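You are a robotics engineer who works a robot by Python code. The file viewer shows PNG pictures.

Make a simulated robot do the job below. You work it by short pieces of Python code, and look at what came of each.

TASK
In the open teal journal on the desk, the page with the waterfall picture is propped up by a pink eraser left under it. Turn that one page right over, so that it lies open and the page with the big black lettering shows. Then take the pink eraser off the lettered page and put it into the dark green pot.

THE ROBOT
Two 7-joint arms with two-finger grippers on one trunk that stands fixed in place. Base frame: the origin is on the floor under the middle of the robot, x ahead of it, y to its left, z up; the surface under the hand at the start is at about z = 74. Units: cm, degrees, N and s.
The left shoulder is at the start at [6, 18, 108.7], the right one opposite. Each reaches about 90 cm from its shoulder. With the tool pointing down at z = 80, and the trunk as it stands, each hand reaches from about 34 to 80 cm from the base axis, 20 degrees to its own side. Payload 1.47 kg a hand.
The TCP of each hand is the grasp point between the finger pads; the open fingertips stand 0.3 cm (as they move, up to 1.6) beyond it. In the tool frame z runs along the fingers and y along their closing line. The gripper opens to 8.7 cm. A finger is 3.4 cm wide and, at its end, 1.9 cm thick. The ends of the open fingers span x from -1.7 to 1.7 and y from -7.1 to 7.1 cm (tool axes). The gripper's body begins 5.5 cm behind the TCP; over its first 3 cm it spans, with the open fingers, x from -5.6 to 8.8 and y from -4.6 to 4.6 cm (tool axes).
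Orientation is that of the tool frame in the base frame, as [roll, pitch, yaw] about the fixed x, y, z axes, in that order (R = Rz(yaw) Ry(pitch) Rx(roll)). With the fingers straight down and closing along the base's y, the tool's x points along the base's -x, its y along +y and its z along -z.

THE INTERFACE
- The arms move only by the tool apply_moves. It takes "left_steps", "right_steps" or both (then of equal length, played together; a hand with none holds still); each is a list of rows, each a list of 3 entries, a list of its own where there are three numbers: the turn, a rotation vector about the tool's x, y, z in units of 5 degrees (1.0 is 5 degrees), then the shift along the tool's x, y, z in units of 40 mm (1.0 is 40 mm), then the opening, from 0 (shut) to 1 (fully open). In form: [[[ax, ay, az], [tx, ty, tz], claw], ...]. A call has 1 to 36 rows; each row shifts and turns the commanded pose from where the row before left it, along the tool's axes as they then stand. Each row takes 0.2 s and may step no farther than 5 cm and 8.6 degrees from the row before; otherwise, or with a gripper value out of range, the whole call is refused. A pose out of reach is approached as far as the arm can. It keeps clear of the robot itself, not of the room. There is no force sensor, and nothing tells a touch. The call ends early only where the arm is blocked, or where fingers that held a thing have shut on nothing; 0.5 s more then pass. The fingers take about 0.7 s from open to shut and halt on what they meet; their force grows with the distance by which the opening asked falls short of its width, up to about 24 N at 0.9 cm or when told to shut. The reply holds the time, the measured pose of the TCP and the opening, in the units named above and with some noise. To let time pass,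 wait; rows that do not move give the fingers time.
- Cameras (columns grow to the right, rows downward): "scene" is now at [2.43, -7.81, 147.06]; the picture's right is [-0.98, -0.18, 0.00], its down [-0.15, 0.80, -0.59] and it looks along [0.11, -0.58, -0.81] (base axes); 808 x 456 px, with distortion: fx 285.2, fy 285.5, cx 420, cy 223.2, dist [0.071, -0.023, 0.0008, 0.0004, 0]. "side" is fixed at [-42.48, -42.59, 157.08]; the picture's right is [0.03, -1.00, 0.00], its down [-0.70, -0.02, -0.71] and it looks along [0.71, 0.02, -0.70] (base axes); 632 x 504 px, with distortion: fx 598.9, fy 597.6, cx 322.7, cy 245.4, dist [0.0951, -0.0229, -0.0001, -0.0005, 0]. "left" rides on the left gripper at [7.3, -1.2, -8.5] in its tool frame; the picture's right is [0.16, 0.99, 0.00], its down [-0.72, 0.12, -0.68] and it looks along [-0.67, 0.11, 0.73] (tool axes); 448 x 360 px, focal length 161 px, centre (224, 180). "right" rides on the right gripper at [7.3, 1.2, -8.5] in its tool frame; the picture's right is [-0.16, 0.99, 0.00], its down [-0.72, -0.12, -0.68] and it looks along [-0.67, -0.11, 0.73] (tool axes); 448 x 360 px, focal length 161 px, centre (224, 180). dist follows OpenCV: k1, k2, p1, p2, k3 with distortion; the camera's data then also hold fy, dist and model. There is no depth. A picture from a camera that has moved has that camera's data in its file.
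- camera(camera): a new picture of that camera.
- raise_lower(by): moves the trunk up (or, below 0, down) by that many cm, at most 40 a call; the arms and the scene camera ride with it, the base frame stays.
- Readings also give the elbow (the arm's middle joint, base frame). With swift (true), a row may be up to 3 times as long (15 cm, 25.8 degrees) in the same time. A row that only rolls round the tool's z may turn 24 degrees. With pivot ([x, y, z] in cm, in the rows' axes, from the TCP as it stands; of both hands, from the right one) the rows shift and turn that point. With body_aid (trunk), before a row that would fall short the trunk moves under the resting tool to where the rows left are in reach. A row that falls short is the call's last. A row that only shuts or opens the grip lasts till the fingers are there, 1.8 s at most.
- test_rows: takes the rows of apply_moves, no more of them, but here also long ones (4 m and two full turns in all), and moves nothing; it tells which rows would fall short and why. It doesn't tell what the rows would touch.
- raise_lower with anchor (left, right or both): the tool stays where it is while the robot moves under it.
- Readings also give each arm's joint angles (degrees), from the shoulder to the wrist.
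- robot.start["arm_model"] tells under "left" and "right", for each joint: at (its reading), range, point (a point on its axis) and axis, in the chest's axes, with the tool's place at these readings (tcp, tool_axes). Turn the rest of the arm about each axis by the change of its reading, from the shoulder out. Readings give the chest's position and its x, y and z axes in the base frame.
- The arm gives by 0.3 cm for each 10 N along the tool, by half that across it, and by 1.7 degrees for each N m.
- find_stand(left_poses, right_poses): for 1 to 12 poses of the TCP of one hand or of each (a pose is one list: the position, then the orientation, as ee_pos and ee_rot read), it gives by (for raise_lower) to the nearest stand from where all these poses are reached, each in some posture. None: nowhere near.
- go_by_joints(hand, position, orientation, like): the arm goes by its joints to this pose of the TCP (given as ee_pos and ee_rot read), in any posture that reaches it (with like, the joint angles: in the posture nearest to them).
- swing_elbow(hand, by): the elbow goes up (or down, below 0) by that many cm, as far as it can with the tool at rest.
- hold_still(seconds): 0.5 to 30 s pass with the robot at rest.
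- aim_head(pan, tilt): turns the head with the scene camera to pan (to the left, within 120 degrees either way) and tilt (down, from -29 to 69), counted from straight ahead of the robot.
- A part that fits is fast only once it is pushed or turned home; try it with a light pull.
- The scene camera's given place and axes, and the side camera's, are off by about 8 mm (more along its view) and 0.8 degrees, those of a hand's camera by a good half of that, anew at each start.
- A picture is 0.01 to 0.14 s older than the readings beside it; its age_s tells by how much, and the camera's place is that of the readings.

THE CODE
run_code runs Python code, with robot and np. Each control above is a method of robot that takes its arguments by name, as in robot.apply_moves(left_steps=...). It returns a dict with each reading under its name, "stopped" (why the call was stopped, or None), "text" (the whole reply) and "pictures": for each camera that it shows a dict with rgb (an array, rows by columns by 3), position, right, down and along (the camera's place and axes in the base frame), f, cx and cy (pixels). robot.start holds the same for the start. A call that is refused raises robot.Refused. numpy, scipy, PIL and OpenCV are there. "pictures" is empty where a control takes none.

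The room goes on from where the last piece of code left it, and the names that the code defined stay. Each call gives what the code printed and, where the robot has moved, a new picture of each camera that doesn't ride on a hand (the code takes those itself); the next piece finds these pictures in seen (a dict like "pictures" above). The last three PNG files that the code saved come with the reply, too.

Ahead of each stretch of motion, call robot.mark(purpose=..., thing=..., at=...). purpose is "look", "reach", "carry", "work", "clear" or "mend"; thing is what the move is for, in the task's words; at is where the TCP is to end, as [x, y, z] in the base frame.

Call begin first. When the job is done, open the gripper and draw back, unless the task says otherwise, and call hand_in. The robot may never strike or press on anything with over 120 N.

Request:
begin()

```text
The code runs in /workdir/runs/start0.
clock: 0.0
left_ee_pos: [46.63, -2.49, 106.75]
left_ee_rot: [180.0, 0.0, 179.9]
left_finger_gap: 8.67
left_joint angles: [-31.8, 29.0, 0.2, 105.3, -20.1, 58.3, 44.5]
left_elbow: [24.03, 17.85, 140.52]
right_ee_pos: [44.1, -46.91, 107.83]
right_ee_rot: [-180.0, 0.1, -180.0]
right_finger_gap: 8.67
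right_joint angles: [32.0, 10.8, 3.9, 98.9, -20.8, 62.1, -19.8]
right_elbow: [14.91, -35.25, 139.68]
trunk travel left (down, up): [-8.6, 14.4]
chest position: [3.06, -0.02, 108.64]
chest axes: [[1.0, 0.0, 0.0], [0.0, 1.0, 0.0], [0.0, 0.0, 1.0]]
head pan, tilt: [-79.6, 53.9]
at 0 s; pictures: scene, side
```

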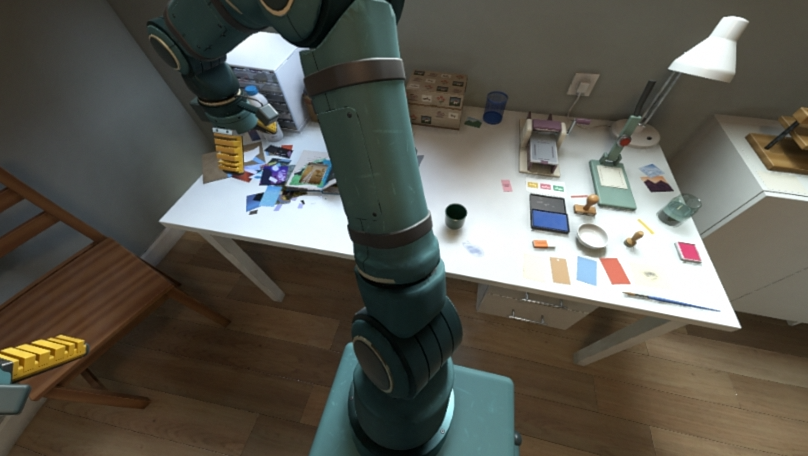

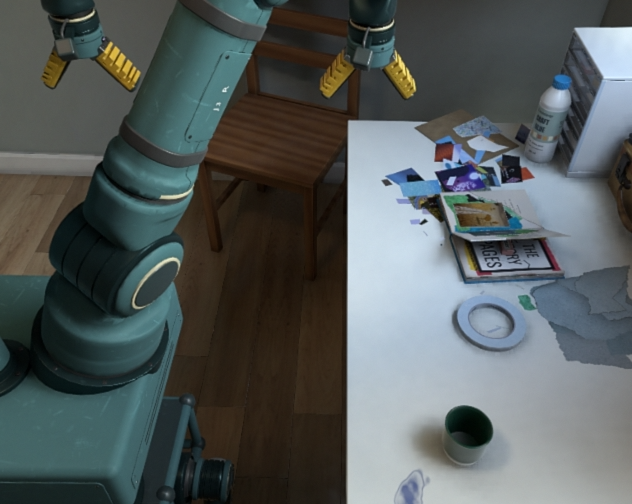

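```python
from PIL import Image
import cv2
print(robot.start.keys())
print(robot.start['arm_model'])
P={}
for c in ['scene','side','left','right']:
    r=robot.camera(camera=c)
    P[c]=r['pictures'][c]
    print(c,{k:v for k,v in P[c].items() if k!='rgb'})
def save(p,name,box=None,s=3):
    im=Image.fromarray(p['rgb'].astype(np.uint8))
    if box: im=im.crop(box)
    im=im.resize((im.width*s,im.height*s),Image.BICUBIC); im.save(name)
save(P['side'],'a.png',(390,150,632,380),5)
save(P['right'],'b.png',None,3)
save(P['scene'],'c.png',(200,110,500,270),4)
```

```text
dict_keys(['stopped', 'text', 'clock', 'left_ee_pos', 'left_ee_rot', 'left_finger_gap', 'left_joint angles', 'left_elbow', 'right_ee_pos', 'right_ee_rot', 'right_finger_gap', 'right_joint angles', 'right_elbow', 'trunk travel left (down, up)', 'chest position', 'chest axes', 'head pan, tilt', 'pictures', 'arm_model'])
{'left': {'at': [-31.78, 29.02, 0.16, 105.26, -20.1, 58.28, 44.45], 'range': [[-129.0, 129.0], [-84.0, 118.0], [-147.0, 147.0], [2.0, 147.0], [-164.0, 164.0], [-115.0, 115.0], [-172.0, 172.0]], 'point': [[3.0, 12.29, -15.56], [3.0, 17.97, 0.0], [7.5, 18.62, 9.93], [20.8, 17.89, 31.98], [29.55, 11.11, 29.32], [43.42, -2.5, 17.3], [43.42, -2.5, 10.3]], 'axis': [[0.0, 0.3429, 0.9394], [0.5267, 0.7985, -0.2915], [-0.4124, -0.0598, -0.909], [0.5287, 0.7969, -0.2923], [-0.6071, 0.5957, 0.5259], [0.7004, 0.7138, 0.0], [0.0, 0.0, 1.0]], 'slides': [False, False, False, False, False, False, False], 'tcp': [43.42, -2.5, -1.94], 'tool_axes': [[-1.0, 0.0, 0.0], [0.0, 1.0, 0.0], [0.0, 0.0, -1.0]]}, 'right': {'at': [32.05, 10.8, 3.86, 98.9, -20.79, 62.1, -19.84], 'range': [[-129.0, 129.0], [-84.0, 118.0], [-147.0, 147.0], [2.0, 147.0], [-164.0, 164.0], [-115.0, 115.0], [-172.0, 172.0]], 'point': [[3.0, -12.29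, -15.56], [3.0, -17.97, 0.0], [4.74, -22.67, 9.7], [12.04, -35.02, 31.09], [22.07, -40.06, 29.16], [41.06, -46.9, 18.47], [41.06, -46.9, 11.47]], 'axis': [[0.0, 0.3429, -0.9394], [0.5306, 0.7962, 0.2906], [0.1589, -0.4303, 0.8886], [0.4734, 0.823, 0.3139], [0.8314, -0.2997, -0.468], [0.3393, 0.9407, 0.0002], [0.0, 0.0002, -1.0]], 'slides': [False, False, False, False, False, False, False], 'tcp': [41.06, -46.9, -0.77], 'tool_axes': [[-1.0, -0.0001, 0.0], [-0.0001, 1.0, 0.0002], [0.0, 0.0002, -1.0]]}}
scene {'position': array([  2.43,  -7.81, 147.06]), 'right': array([-0.9836, -0.1802,  0.    ]), 'down': array([-0.1457,  0.7951, -0.5888]), 'along': array([ 0.1061, -0.5791, -0.8083]), 'f': 285.2, 'cx': 420.0, 'cy': 223.2, 'fy': 285.5, 'dist': array([ 0.071 , -0.023 ,  0.0008,  0.0004,  0.    ]), 'model': 'radial', 'age_s': 0.014}
side {'position': array([-42.48, -42.59, 157.08]), 'right': array([ 0.0322, -0.9995,  0.    ]), 'down': array([-0.7019, -0.0226, -0.7119]), 'along': array([ 0.7115,  0.0229, -0.7023]), 'f': 598.9, 'cx': 322.7, 'cy': 245.4, 'fy': 597.6, 'dist': array([ 0.0951, -0.0229, -0.0001, -0.0005,  0.    ]), 'model': 'radial', 'age_s': 0.071}
left {'position': array([ 38.92,  -3.6 , 115.46]), 'right': array([-1.573e-01,  9.875e-01, -9.000e-04]), 'down': array([0.7235, 0.1158, 0.6805]), 'along': array([ 0.6721,  0.1064, -0.7327]), 'f': 160.6, 'cx': 224.0, 'cy': 180.0, 'age_s': 0.017}
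right {'position': array([ 36.84, -45.75, 116.38]), 'right': array([0.1579, 0.9874, 0.0013]), 'down': array([ 0.7231, -0.1165,  0.6809]), 'along': array([ 0.6725, -0.1066, -0.7324]), 'f': 160.6, 'cx': 224.0, 'cy': 180.0, 'age_s': 0.035}
at 0 s; pictures: a.png, b.png, c.png
```

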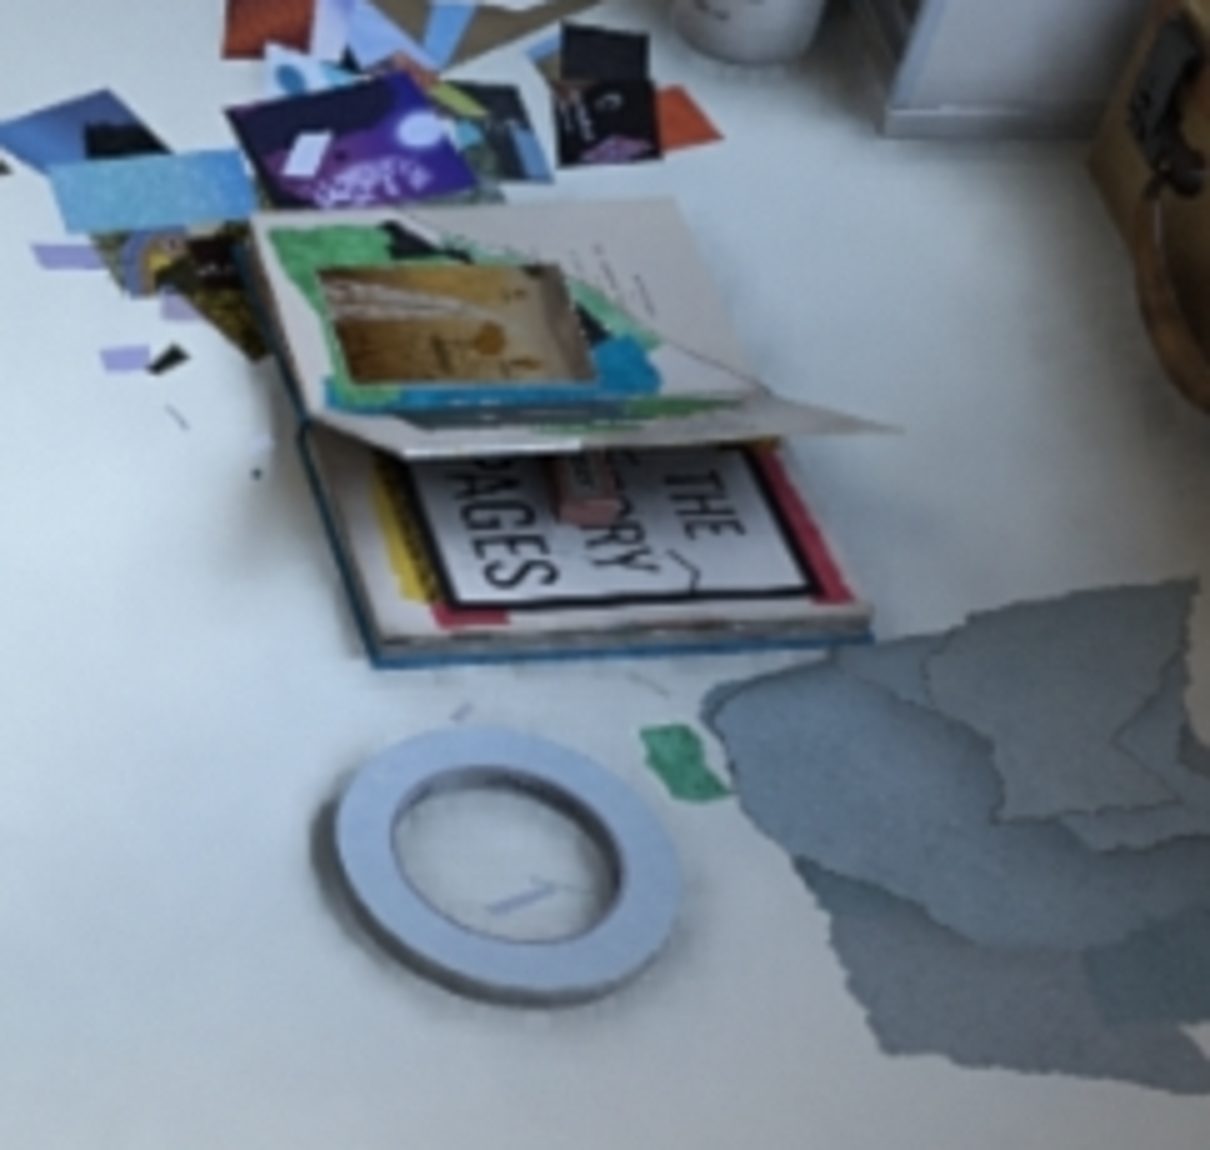

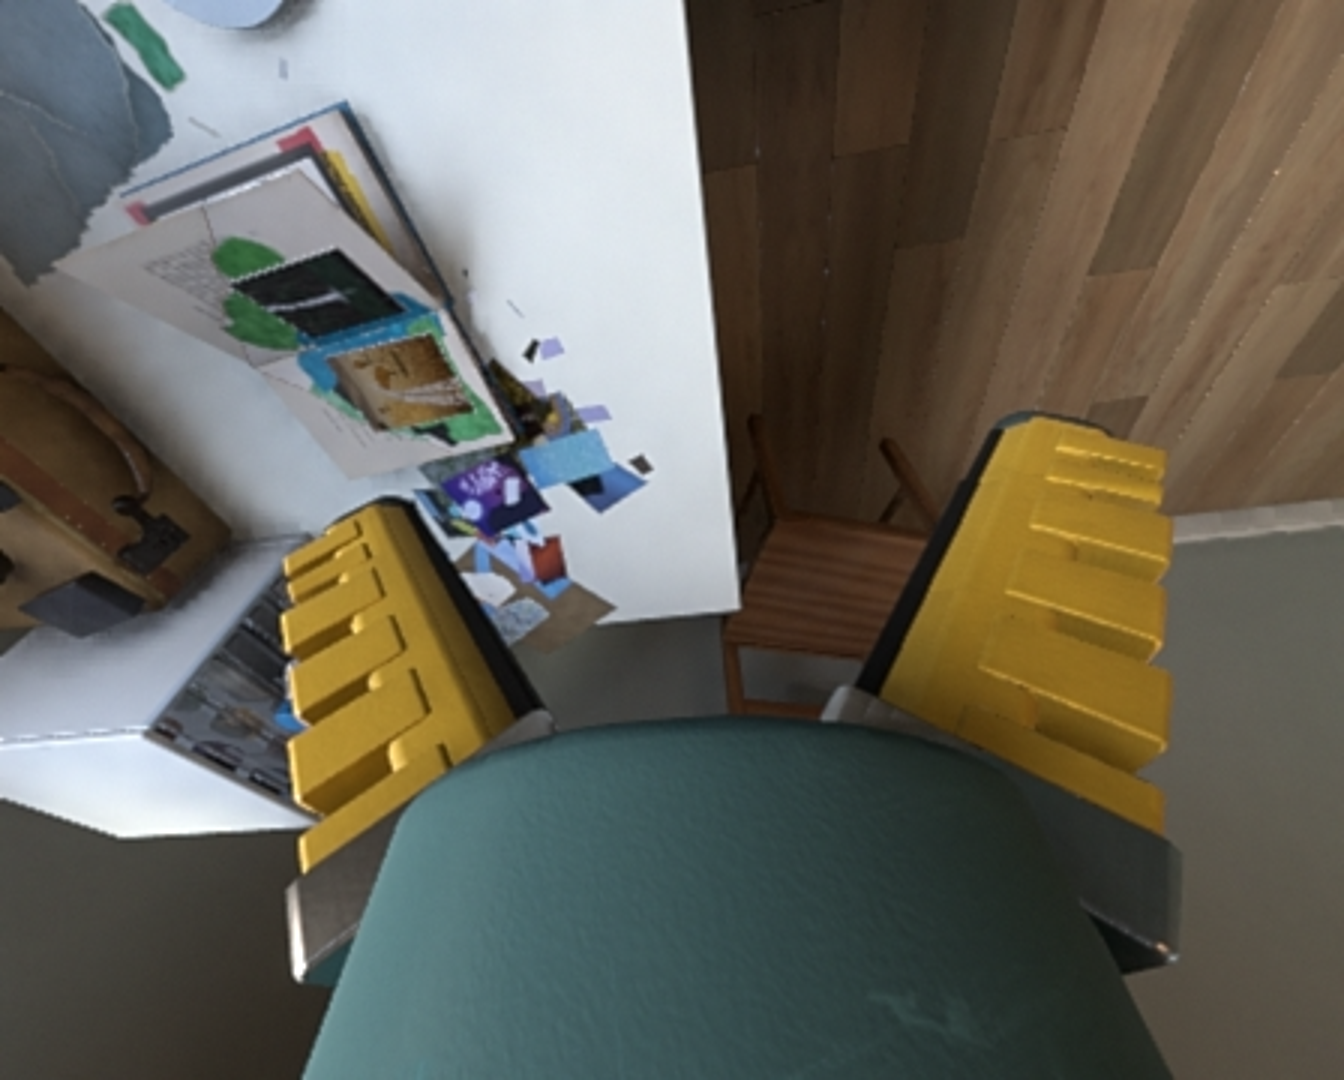

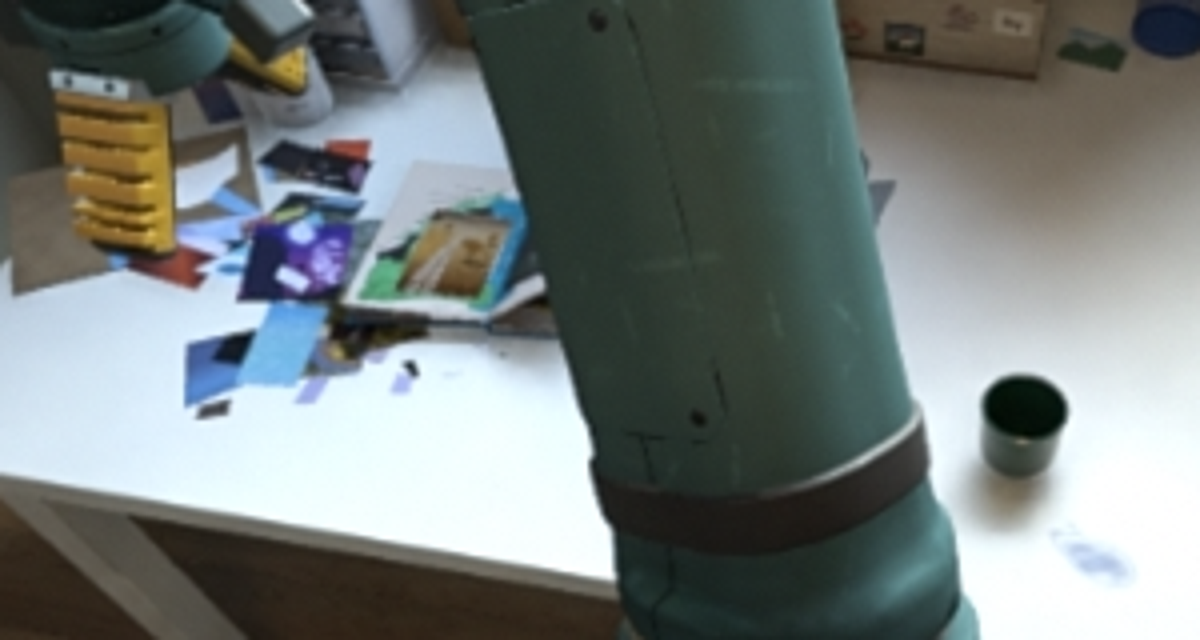

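```python
from scipy.spatial.transform import Rotation as Rot
def ray(p,u,v):
    if 'dist' in p:
        K=np.array([[p['f'],0,p['cx']],[0,p.get('fy',p['f']),p['cy']],[0,0,1]])
        x,y=cv2.undistortPoints(np.array([[[u,v]]],float),K,np.array(p['dist'],float))[0,0]
    else:
        x=(u-p['cx'])/p['f']; y=(v-p['cy'])/p['f']
    d=np.array(p['along'])+x*np.array(p['right'])+y*np.array(p['down'])
    return np.array(p['position'],float),d/np.linalg.norm(d)
def onz(p,u,v,z):
    o,d=ray(p,u,v); return o+d*(z-o[2])/d[2]
def tri(*obs):
    A=np.zeros((3,3));b=np.zeros(3);rs=[]
    for p,u,v in obs:
        o,d=ray(p,u,v);M=np.eye(3)-np.outer(d,d);A+=M;b+=M@o;rs.append((o,M))
    X=np.linalg.solve(A,b)
    return X.round(2),[round(float(np.linalg.norm(M@(X-o))),2) for o,M in rs]
def proj(p,X):
    X=np.atleast_2d(X)-np.array(p['position'])
    c=np.stack([X@np.array(p['right']),X@np.array(p['down']),X@np.array(p['along'])],1)
    if 'dist' in p:
        K=np.array([[p['f'],0,p['cx']],[0,p.get('fy',p['f']),p['cy']],[0,0,1]])
        return cv2.projectPoints(c,np.zeros(3),np.zeros(3),K,np.array(p['dist'],float))[0][:,0]
    return np.stack([p['cx']+p['f']*c[:,0]/c[:,2],p['cy']+p['f']*c[:,1]/c[:,2]],1)
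S=lambda u,v:(P['side'],390+u/5-.5,150+v/5-.5)
Rr=lambda u,v:(P['right'],u/3-.5,v/3-.5)
C=lambda u,v:(P['scene'],200+u/4-.5,110+v/4-.5)
print('cover near-R bottom',tri(S(374,667),Rr(346,101)))
print('cover R top',tri(S(875,640),Rr(120,195)))
print('page free bottom',tri(S(413,457),Rr(299,167)))
print('page free top',tri(S(905,430),Rr(52,264)))
print('spine bottom',tri(S(308,415),Rr(444,309),C(490,316)))
print('spine top',tri(S(770,393),Rr(258,368)))
print('left bottom',tri(S(250,214),Rr(514,439),C(342,303)))
print('left top',tri(S(674,199),Rr(350,478),C(415,161)))
print('green scrap',tri(S(729,797),Rr(110,5)))
print('black scrap',tri(S(170,358),Rr(532,350),C(411,369)))
print('purple scrap',tri(S(125,358),Rr(552,348),C(402,384)))
print('desk corner',tri((P['side'],348,120.5),Rr(740,609),(P['scene'],159,221)))
print('pot rim',tri((P['side'],468.5,426),C(1024,408)))
save(P['side'],'a.png',(420,380,520,480),8)
save(P['right'],'b.png',(0,0,200,180),6)
save(P['left'],'c.png',None,3)
```

```text
cover near-R bottom (array([ 33.72, -66.93,  72.99]), [0.28, 0.28])
cover R top (array([ 35.66, -85.65,  73.45]), [0.53, 0.53])
page free bottom (array([ 36.45, -67.25,  81.33]), [0.22, 0.22])
page free top (array([ 38.2 , -84.96,  82.01]), [0.6, 0.6])
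spine bottom (array([ 46.15, -65.98,  75.45]), [1.17, 0.31, 1.16])
spine top (array([ 48.43, -84.52,  74.22]), [0.54, 0.54])
left bottom (array([ 58.09, -64.72,  76.01]), [1.15, 0.27, 1.14])
left top (array([ 59.73, -82.83,  75.9 ]), [1.2, 0.26, 1.07])
green scrap (array([ 27.65, -78.34,  73.23]), [0.12, 0.12])
black scrap (array([ 51.22, -60.92,  73.64]), [0.97, 0.24, 1.07])
purple scrap (array([ 51.22, -59.12,  73.7 ]), [1.07, 0.3, 1.14])
desk corner (array([ 88.05, -45.1 ,  74.81]), [1.66, 0.5, 1.3])
pot rim (array([  1.25, -61.98,  79.43]), [0.5, 0.5])
at 0 s; pictures: a.png, b.png, c.png
```

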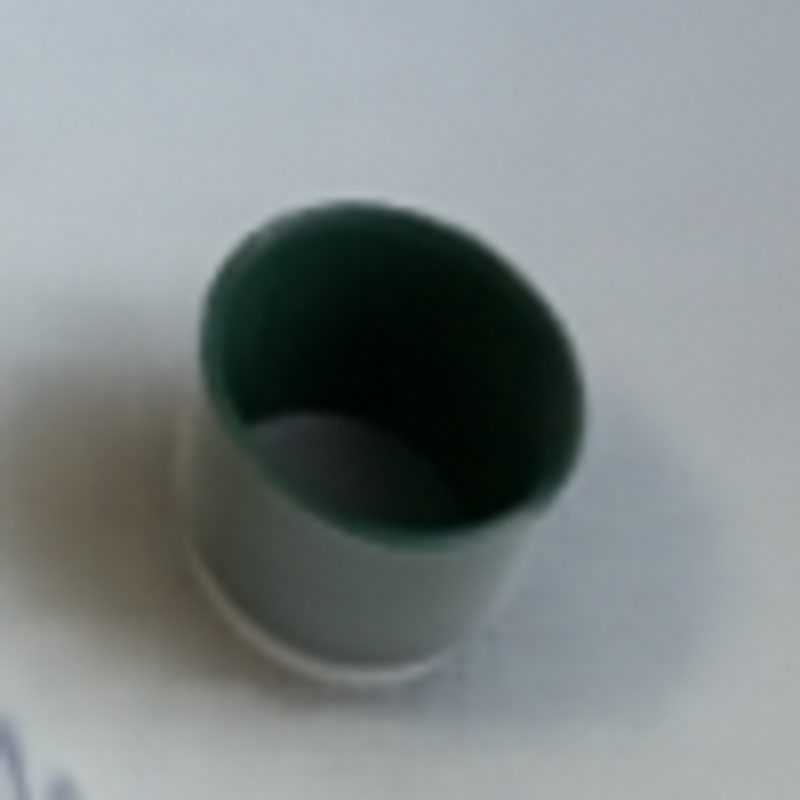

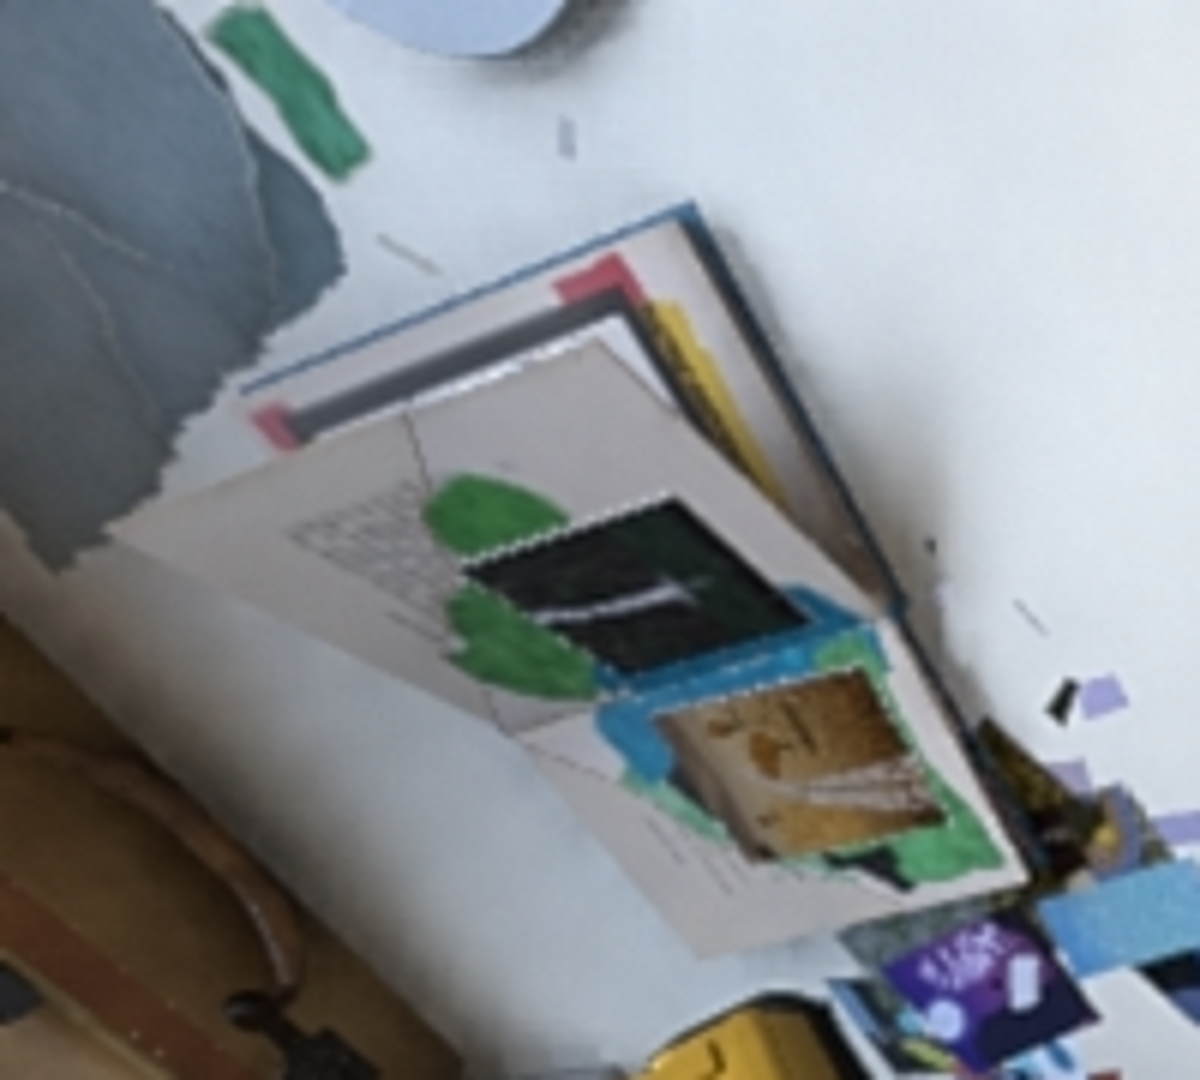

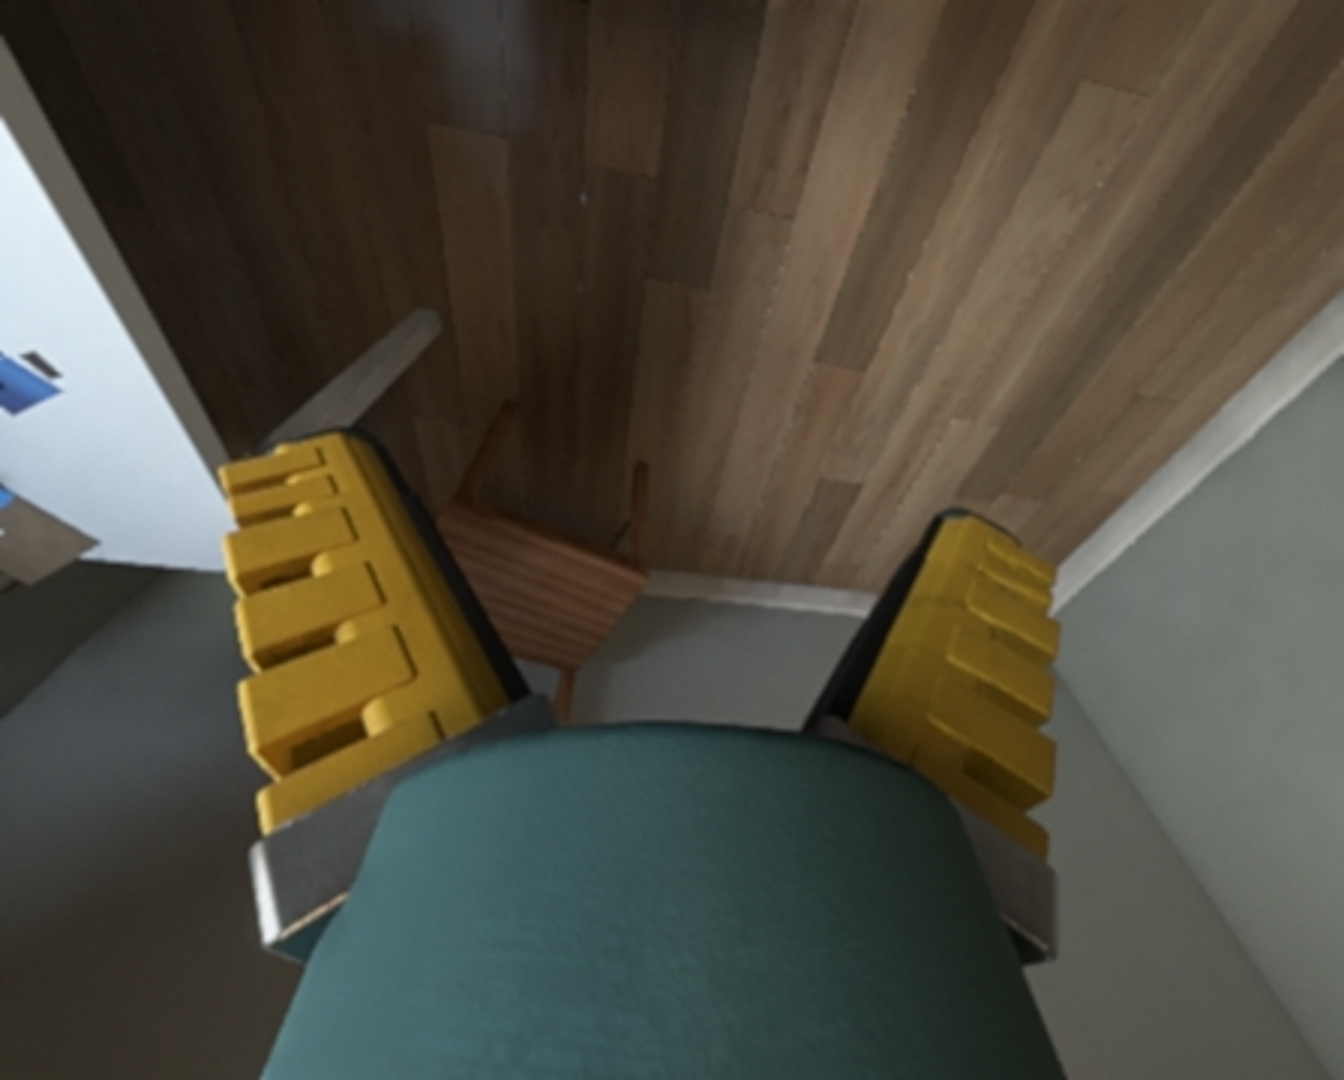

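```python
from scipy.spatial.transform import Slerp
from scipy.optimize import least_squares
last=robot.start
def pose(r=None):
    r=r or last
    return np.array(r['right_ee_pos'],float),Rot.from_euler('xyz',r['right_ee_rot'],degrees=True)
R0=Rot.from_euler('xyz',[180,0,180],degrees=True)
def ori(yaw,tilt):  # tilt>0: fingers point toward the yawed +x
    return Rot.from_euler('z',yaw,degrees=True)*Rot.from_euler('y',-tilt,degrees=True)*R0
def rows_from(p,R,wps):
    rows=[]
    for q,Q,c in wps:
        a=(R.inv()*Q).as_rotvec(degrees=True)/5; t=R.inv().apply(np.array(q)-p)/4
        rows.append([a.tolist(),t.tolist(),float(np.clip(c,0,1))]); p,R=np.array(q,float),Q
    return rows
def ease(n):
    t=np.arange(1,n+1)/n; return t*t*(3-2*t)
def seg(p,R,c,q,Q,d,n,ctrl=()):
    from math import comb
    pts=[np.array(p,float)]+[np.array(k,float) for k in ctrl]+[np.array(q,float)];m=len(pts)-1
    sl=Slerp([0,1],Rot.concatenate([R,Q]))
    return [(sum(comb(m,i)*u**i*(1-u)**(m-i)*pts[i] for i in range(m+1)),sl(min(u,1)),c+(d-c)*u) for u in ease(n)]
def go(wps):
    global last
    p,R=pose(); last=robot.apply_moves(right_steps=rows_from(p,R,wps)); print(last['text']); return last
print(ori(6,35).as_matrix().round(2))
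# pot
rim=[(201,345),(586,410),(355,201),(425,549),(240,245),(500,250),(540,508),(260,470)]
for z in (79.5,80.5,81.5):
    pts=np.array([onz(P['side'],420+u/8-.5,380+v/8-.5,z) for u,v in rim])
    f=least_squares(lambda c:np.hypot(*(pts[:,:2]-c[:2]).T)-c[2],[1,-62,3]);print(z,f.x.round(2),np.abs(f.fun).max().round(2))
pts=np.array([onz(P['side'],420+u/8-.5,380+v/8-.5,73.6) for u,v in [(190,565),(230,630),(290,670),(360,686),(430,672)]])
f=least_squares(lambda c:np.hypot(*(pts[:,:2]-c[:2]).T)-c[2],[1,-62,3]);print('base',f.x.round(2))
print('eraser end',onz(*S(560,525),74.6),onz(*S(618,525),74.6))
p,R=pose()
w=seg(p,R,1,[30,-72.7,86],ori(6,35),0,12)
w2=seg(w[-1][0],w[-1][1],0,[35.5,-72.1,78.8],ori(6,35),0,4)
w3=seg(w2[-1][0],w2[-1][1],0,[52,-70.4,83],ori(6,25),0,12,ctrl=[[37,-72,87],[46,-71,88]])
print(robot.test_rows(right_steps=rows_from(p,R,w+w2+w3))['text'])
```

```text
[[-0.81 -0.1   0.57]
 [-0.09  0.99  0.06]
 [-0.57  0.   -0.82]]
79.5 [  0.83 -61.61   3.27] 0.03
80.5 [  0.27 -61.37   3.22] 0.03
81.5 [ -0.29 -61.12   3.18] 0.03
base [  0.71 -61.51   2.78]
eraser end [ 39.69542138 -74.23122357  74.6       ] [ 39.76815285 -76.41682608  74.6       ]
every row is in reach
at 0 s; pictures: scene, side
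```

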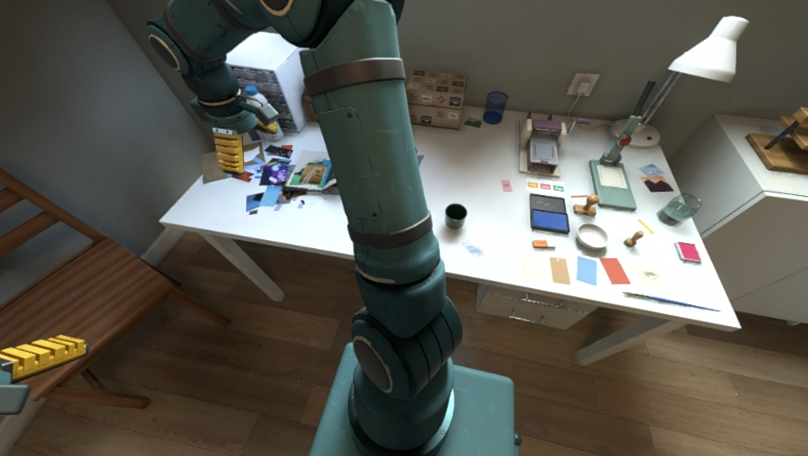

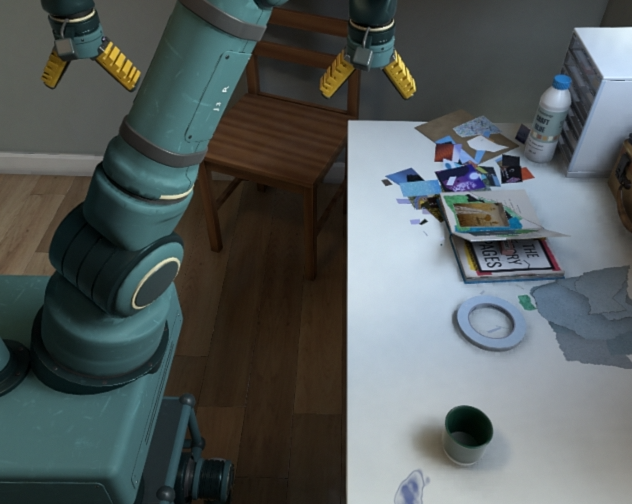

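```python
robot.mark(purpose="reach",thing="page with the waterfall picture",at=[30.8,-72.5,84.5])
p,R=pose()
go(seg(p,R,1,[30.8,-72.5,84.5],ori(6,35),0,16,ctrl=[[30,-69,96]]))
H1=robot.camera(camera='right')['pictures']['right']; S1=robot.camera(camera='side')['pictures']['side']
save(H1,'a.png',None,3); save(S1,'b.png',(390,150,632,380),5)
```

```text
clock: 3.5
left_ee_pos: [46.63, -2.5, 106.75]
left_ee_rot: [180.0, 0.0, 179.9]
left_finger_gap: 8.67
left_joint angles: [-31.8, 29.0, 0.2, 105.3, -20.1, 58.3, 44.4]
left_elbow: [24.03, 17.85, 140.52]
right_ee_pos: [30.8, -72.46, 84.7]
right_ee_rot: [179.8, 34.6, -174.1]
right_finger_gap: 0.02
right_joint angles: [86.5, 40.7, 16.7, 81.7, 30.4, 39.8, -108.5]
right_elbow: [8.63, -51.31, 123.58]
right joints allow a turn about the tool's z of: [300.0, -120.0]
trunk travel left (down, up): [-8.6, 14.4]
chest position: [3.06, -0.03, 108.63]
chest axes: [[1.0, 0.0, 0.0], [0.0, 1.0, 0.0002], [0.0, -0.0002, 1.0]]
head pan, tilt: [-79.6, 53.9]
at 4 s; pictures: scene, side, a.png, b.png
```

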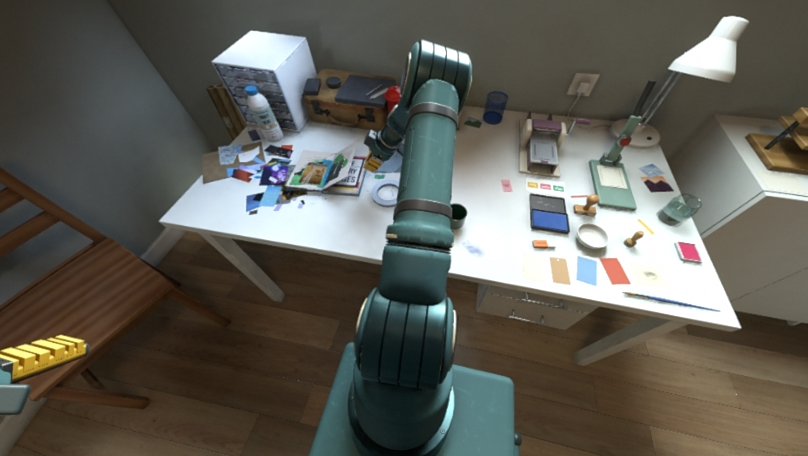

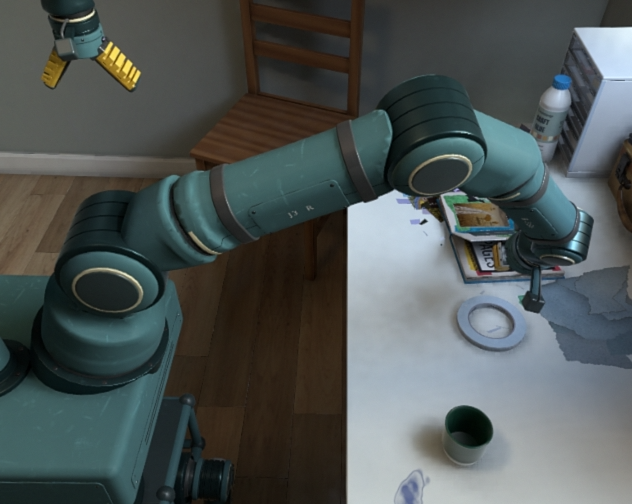

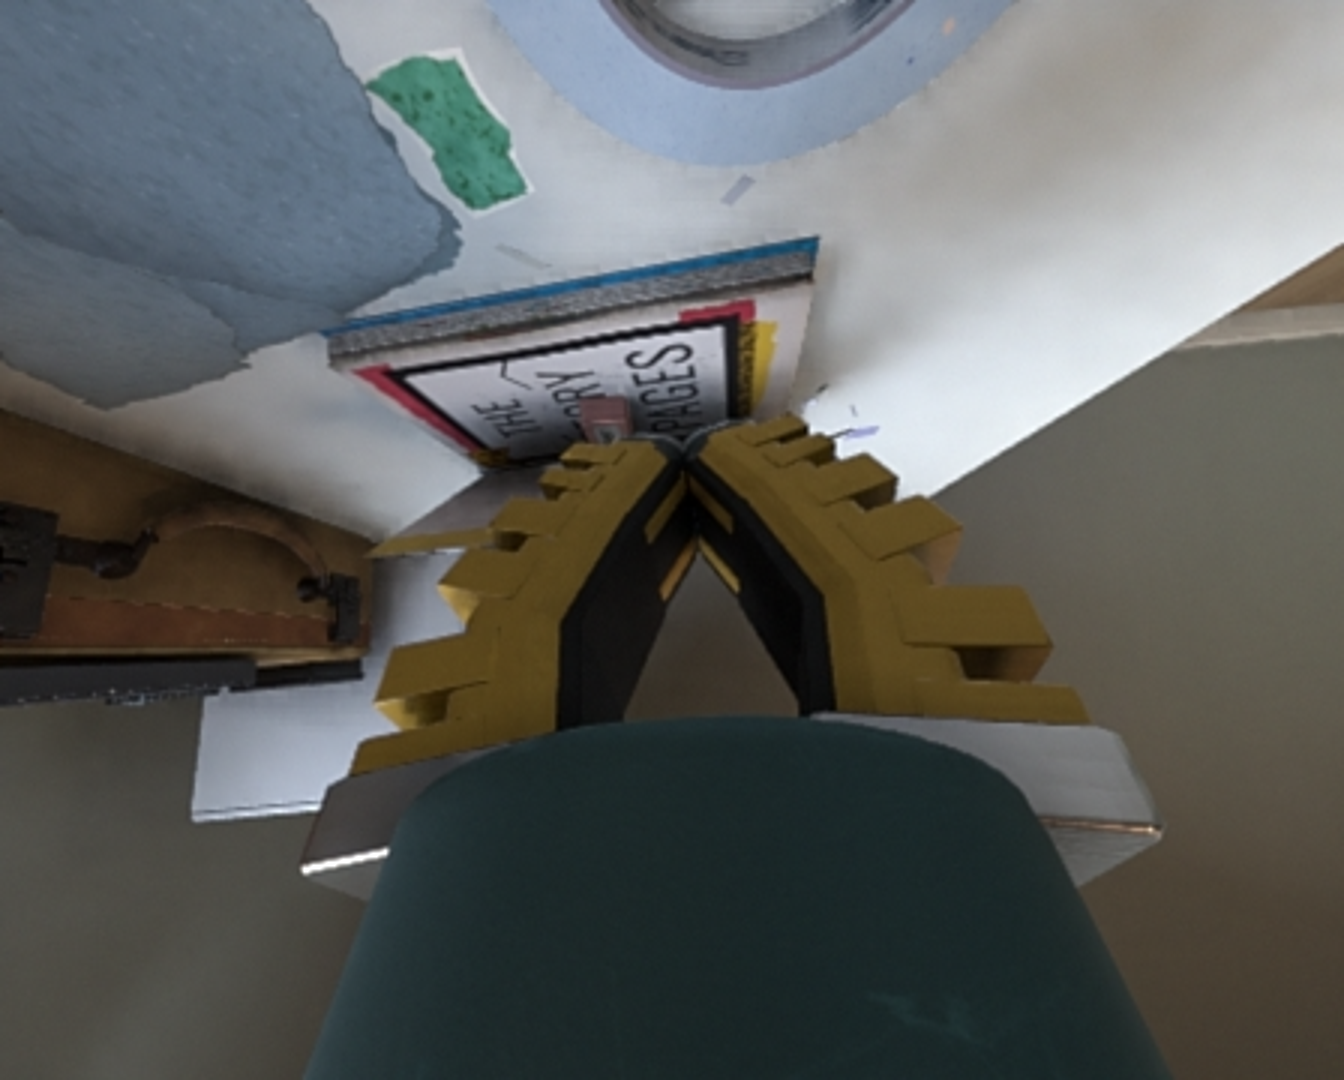

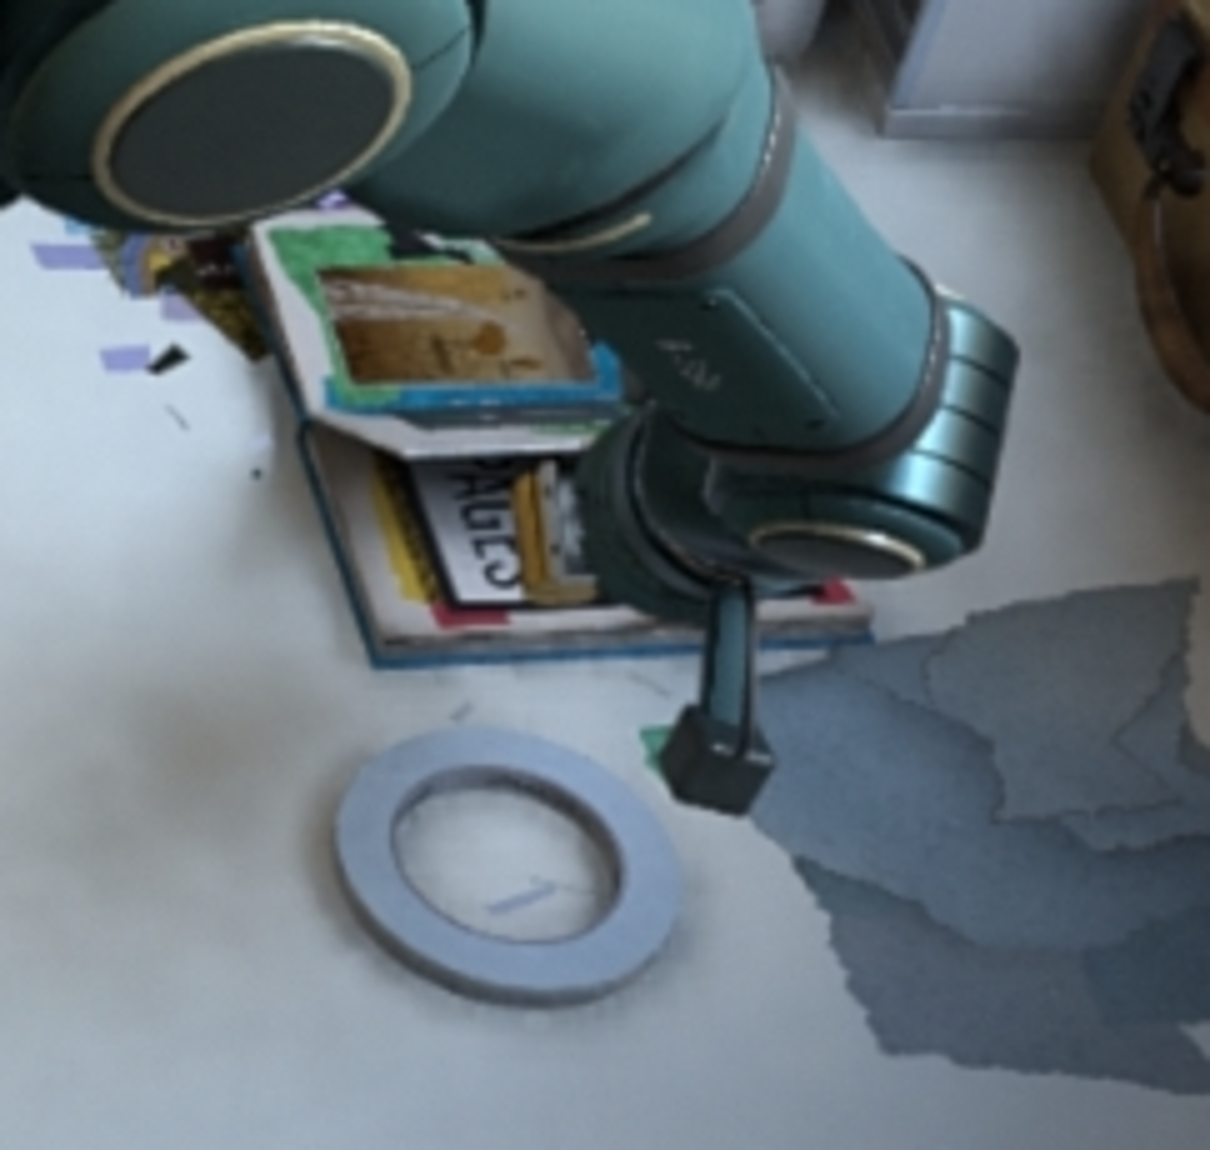

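```python
def avg(c,n=6):
    global last
    rs=[robot.camera(camera=c) for _ in range(n)]
    ps=[r['pictures'][c] for r in rs]
    p=dict(ps[-1]); p['rgb']=np.mean([q['rgb'] for q in ps],0)
    for k in ('position','right','down','along'): p[k]=np.mean([q[k] for q in ps],0)
    if 'right_ee_pos' in rs[-1]: last=rs[-1]
    return p
H1=avg('right'); C1=avg('scene'); print(pose()[0],last['right_ee_rot'])
save(H1,'a.png',(90,0,330,200),6); save(C1,'b.png',(230,120,410,220),8)
```

```text
[ 30.8  -72.46  84.7 ] [179.8, 34.6, -174.1]
at 4 s; pictures: a.png, b.png
```

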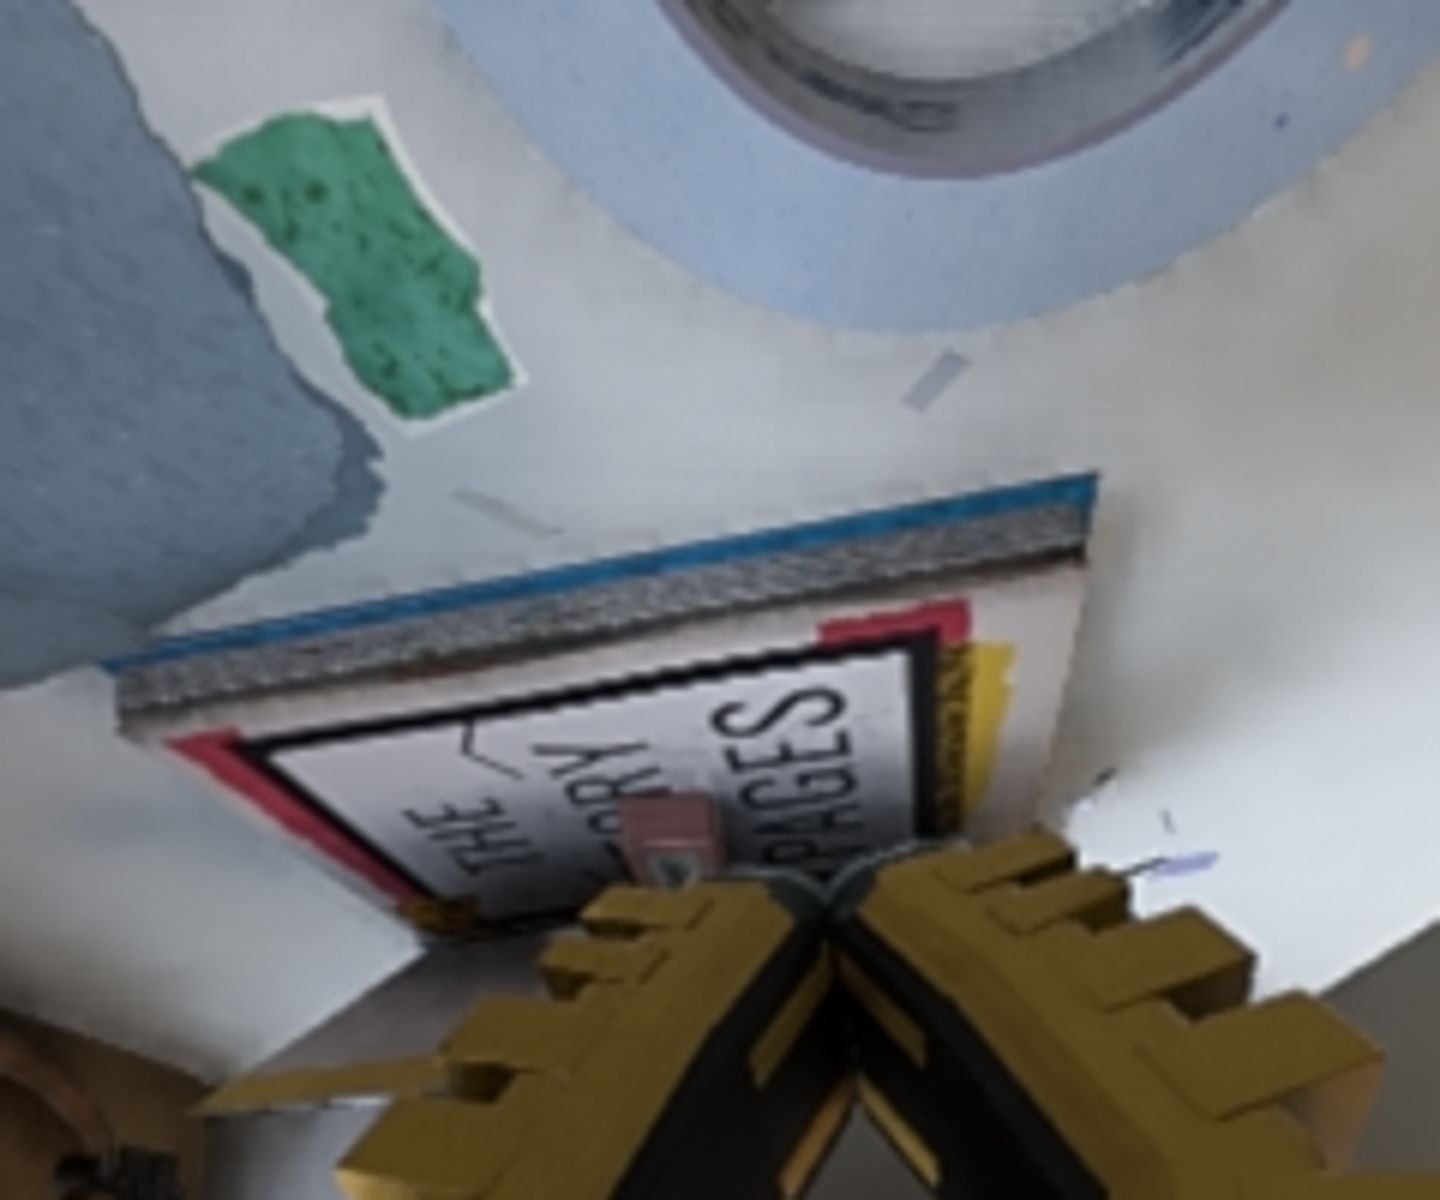

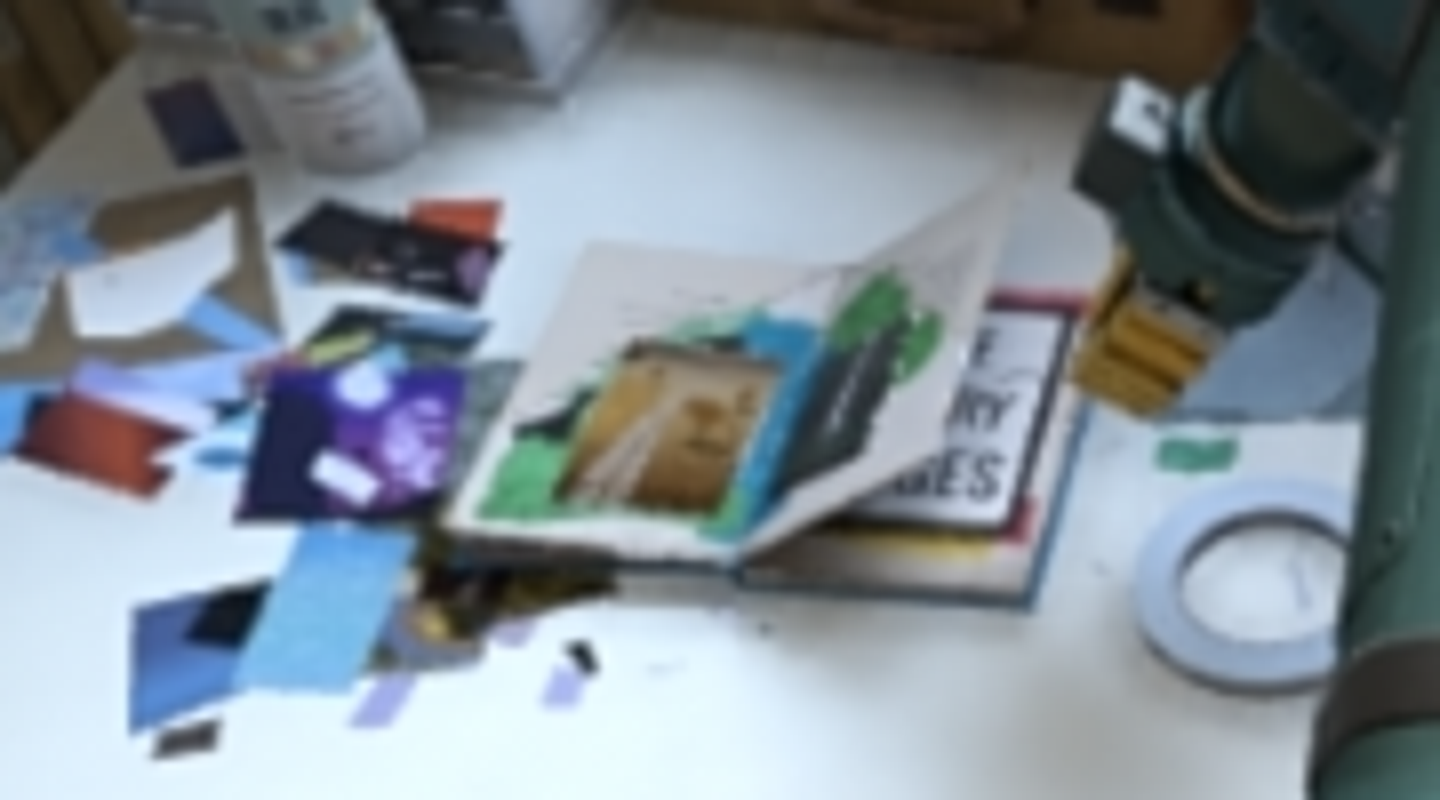

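```python
V={'h0':(P['right'],'h'),'h1':(H1,'h'),'s':(P['side'],'s'),'c':(C1,'c')}
h0=lambda u,v:('h0',u/6-.5,v/6-.5)
h1=lambda u,v:('h1',90+u/6-.5,v/6-.5)
s_=lambda u,v:('s',390+u/5-.5,150+v/5-.5)
c_=lambda u,v:('c',230+u/8-.5,120+v/8-.5)
F={
'cov_b':([h0(695,202),h1(1098,472),s_(374,667),c_(1032,609)],'d'),
'cov_t':([h0(240,390),h1(101,664),s_(875,640)],'d'),
'red_b':([h0(617,251),h1(969,600),s_(440,627),c_(1026,543)],'p'),
'red_b2':([h0(553,287),h1(819,624),s_(509,622)],'p'),
'red_t':([h0(249,414),h1(163,741),s_(853,601),c_(1088,294)],'p'),
'wh_b':([h0(617,316),h1(908,648),s_(455,604),c_(1004,526)],'p'),
'wh_t':([h1(268,749),s_(808,588),c_(1061,315)],'p'),
'free_b':([h0(598,334),s_(413,457),c_(942,446)],None),
'free_t':([h0(104,528),h1(188,1114),s_(905,430),c_(1020,168)],None),
'sp_b':([h0(888,618),s_(308,415),c_(742,553)],None),
'sp_t':([h0(516,736),h1(425,945),s_(770,393),c_(850,265)],None),
'l_b':([h0(1028,878),s_(250,214),c_(443,525)],None),
'l_t':([h0(700,957),s_(674,199),c_(590,241)],None),
'green1':([h0(208,34),h1(192,172),s_(729,797),c_(1239,440)],'d'),
'green2':([h0(371,153),h1(515,382),s_(641,732),c_(1157,468)],'d'),
'grey':([h0(567,137),h1(936,379),s_(462,712)],'d'),
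'line':([h0(408,253),h1(505,511),s_(650,683)],'d'),
'black':([h0(1064,700),s_(170,358),c_(582,657)],'d'),
'purple':([h0(1104,696),h1(1183,864),s_(125,358),c_(564,687)],'d'),
'dot':([h0(930,545),h1(1104,777),s_(256,473),c_(765,628)],'d'),
'desk':([('h0',740/3-.5,609/3-.5),('s',348,120.5),('c',159,221)],'d'),
'bluec':([('h0',648/3-.5,480/3-.5),c_(131,733)],'d'),
'purplec':([('h0',551/3-.5,510/3-.5),s_(224,107),c_(234,521)],'d'),
}
def corr(p,x):
    A=np.stack([p['right'],p['down'],p['along']],1); q=dict(p)
    B=A@Rot.from_rotvec(x[3:],degrees=True).as_matrix()
    q['position']=np.array(p['position'])+A@x[:3]; q['right'],q['down'],q['along']=B.T; return q
def bundle():
    global CX,PT,ZD,ZP
    names=list(F); X0=[tri(*[(V[o[0]][0],o[1],o[2]) for o in F[n][0]])[0] for n in names]
    def res(x):
        cx={'h':x[:6],'s':x[6:12],'c':x[12:18]}; r=list(x[:6]/[.3,.3,.3,.3,.3,.3])+list(x[6:12]/[.5,.5,.9,.5,.5,.5])+list(x[12:18]/[.5,.5,.9,.5,.5,.5])
        cams={k:corr(p,cx[t]) for k,(p,t) in V.items()}
        for i,n in enumerate(names):
            X=x[20+3*i:23+3*i]
            for k,u,v in F[n][0]: r+=list((proj(cams[k],X)[0]-[u,v])/0.5)
            if F[n][1]=='d': r.append((X[2]-x[18])/.07)
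            if F[n][1]=='p': r.append((X[2]-x[19])/.07)
        return np.array(r)
    f=least_squares(res,np.r_[np.zeros(18),74,75,np.ravel(X0)],loss='soft_l1');x=f.x
    CX={'h':x[:6],'s':x[6:12],'c':x[12:18]};ZD,ZP=x[18:20];PT={n:x[20+3*i:23+3*i] for i,n in enumerate(names)}
    cov=np.linalg.inv(f.jac.T@f.jac)
    print({k:v.round(2) for k,v in CX.items()},'desk',ZD.round(2),'page',ZP.round(2),'sd',np.sqrt(cov[19,19]).round(2),'rms',np.sqrt((f.fun**2).mean()).round(2))
    for n in names: print(n,PT[n].round(2))
bundle()
h=corr(H1,CX['h']);print('eraser',onz(h,*h1(622,797)[1:],ZP),onz(h,*h1(708,792)[1:],ZP))
```

```text
{'h': array([-0.22, -0.05,  0.24, -0.09,  0.11,  0.14]), 's': array([-0.17, -0.13, -0.74,  0.5 ,  0.13,  0.09]), 'c': array([ 0.05,  0.36, -0.72, -0.2 ,  0.24, -0.64])} desk 73.89 page 75.4 sd 0.18 rms 0.7
cov_b [ 34.04 -66.71  73.9 ]
cov_t [ 36.06 -85.54  74.01]
red_b [ 34.83 -69.05  75.48]
red_b2 [ 35.25 -71.71  75.39]
red_t [ 36.69 -84.63  75.41]
wh_b [ 36.19 -69.99  75.38]
wh_t [ 37.4  -83.02  75.37]
free_b [ 36.65 -67.12  82.4 ]
free_t [ 38.54 -85.    82.5 ]
sp_b [ 46.4  -65.75  75.51]
sp_t [ 48.54 -84.34  75.17]
l_b [ 58.3  -64.53  76.16]
l_t [ 60.07 -82.76  75.91]
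green1 [ 28.41 -78.74  73.88]
green2 [ 31.36 -75.97  73.88]
grey [ 32.02 -69.72  73.87]
line [ 33.66 -76.86  73.86]
black [ 51.37 -60.71  73.89]
purple [ 51.41 -58.94  73.86]
dot [ 44.63 -63.64  73.88]
desk [ 89.64 -45.01  73.88]
bluec [ 66.69 -53.35  73.89]
purplec [ 68.81 -64.84  73.89]
eraser [ 40.47827155 -76.39875869  75.40243462] [ 40.63875556 -74.39223242  75.40243462]
at 4 s; pictures: none, as the robot has not moved
```

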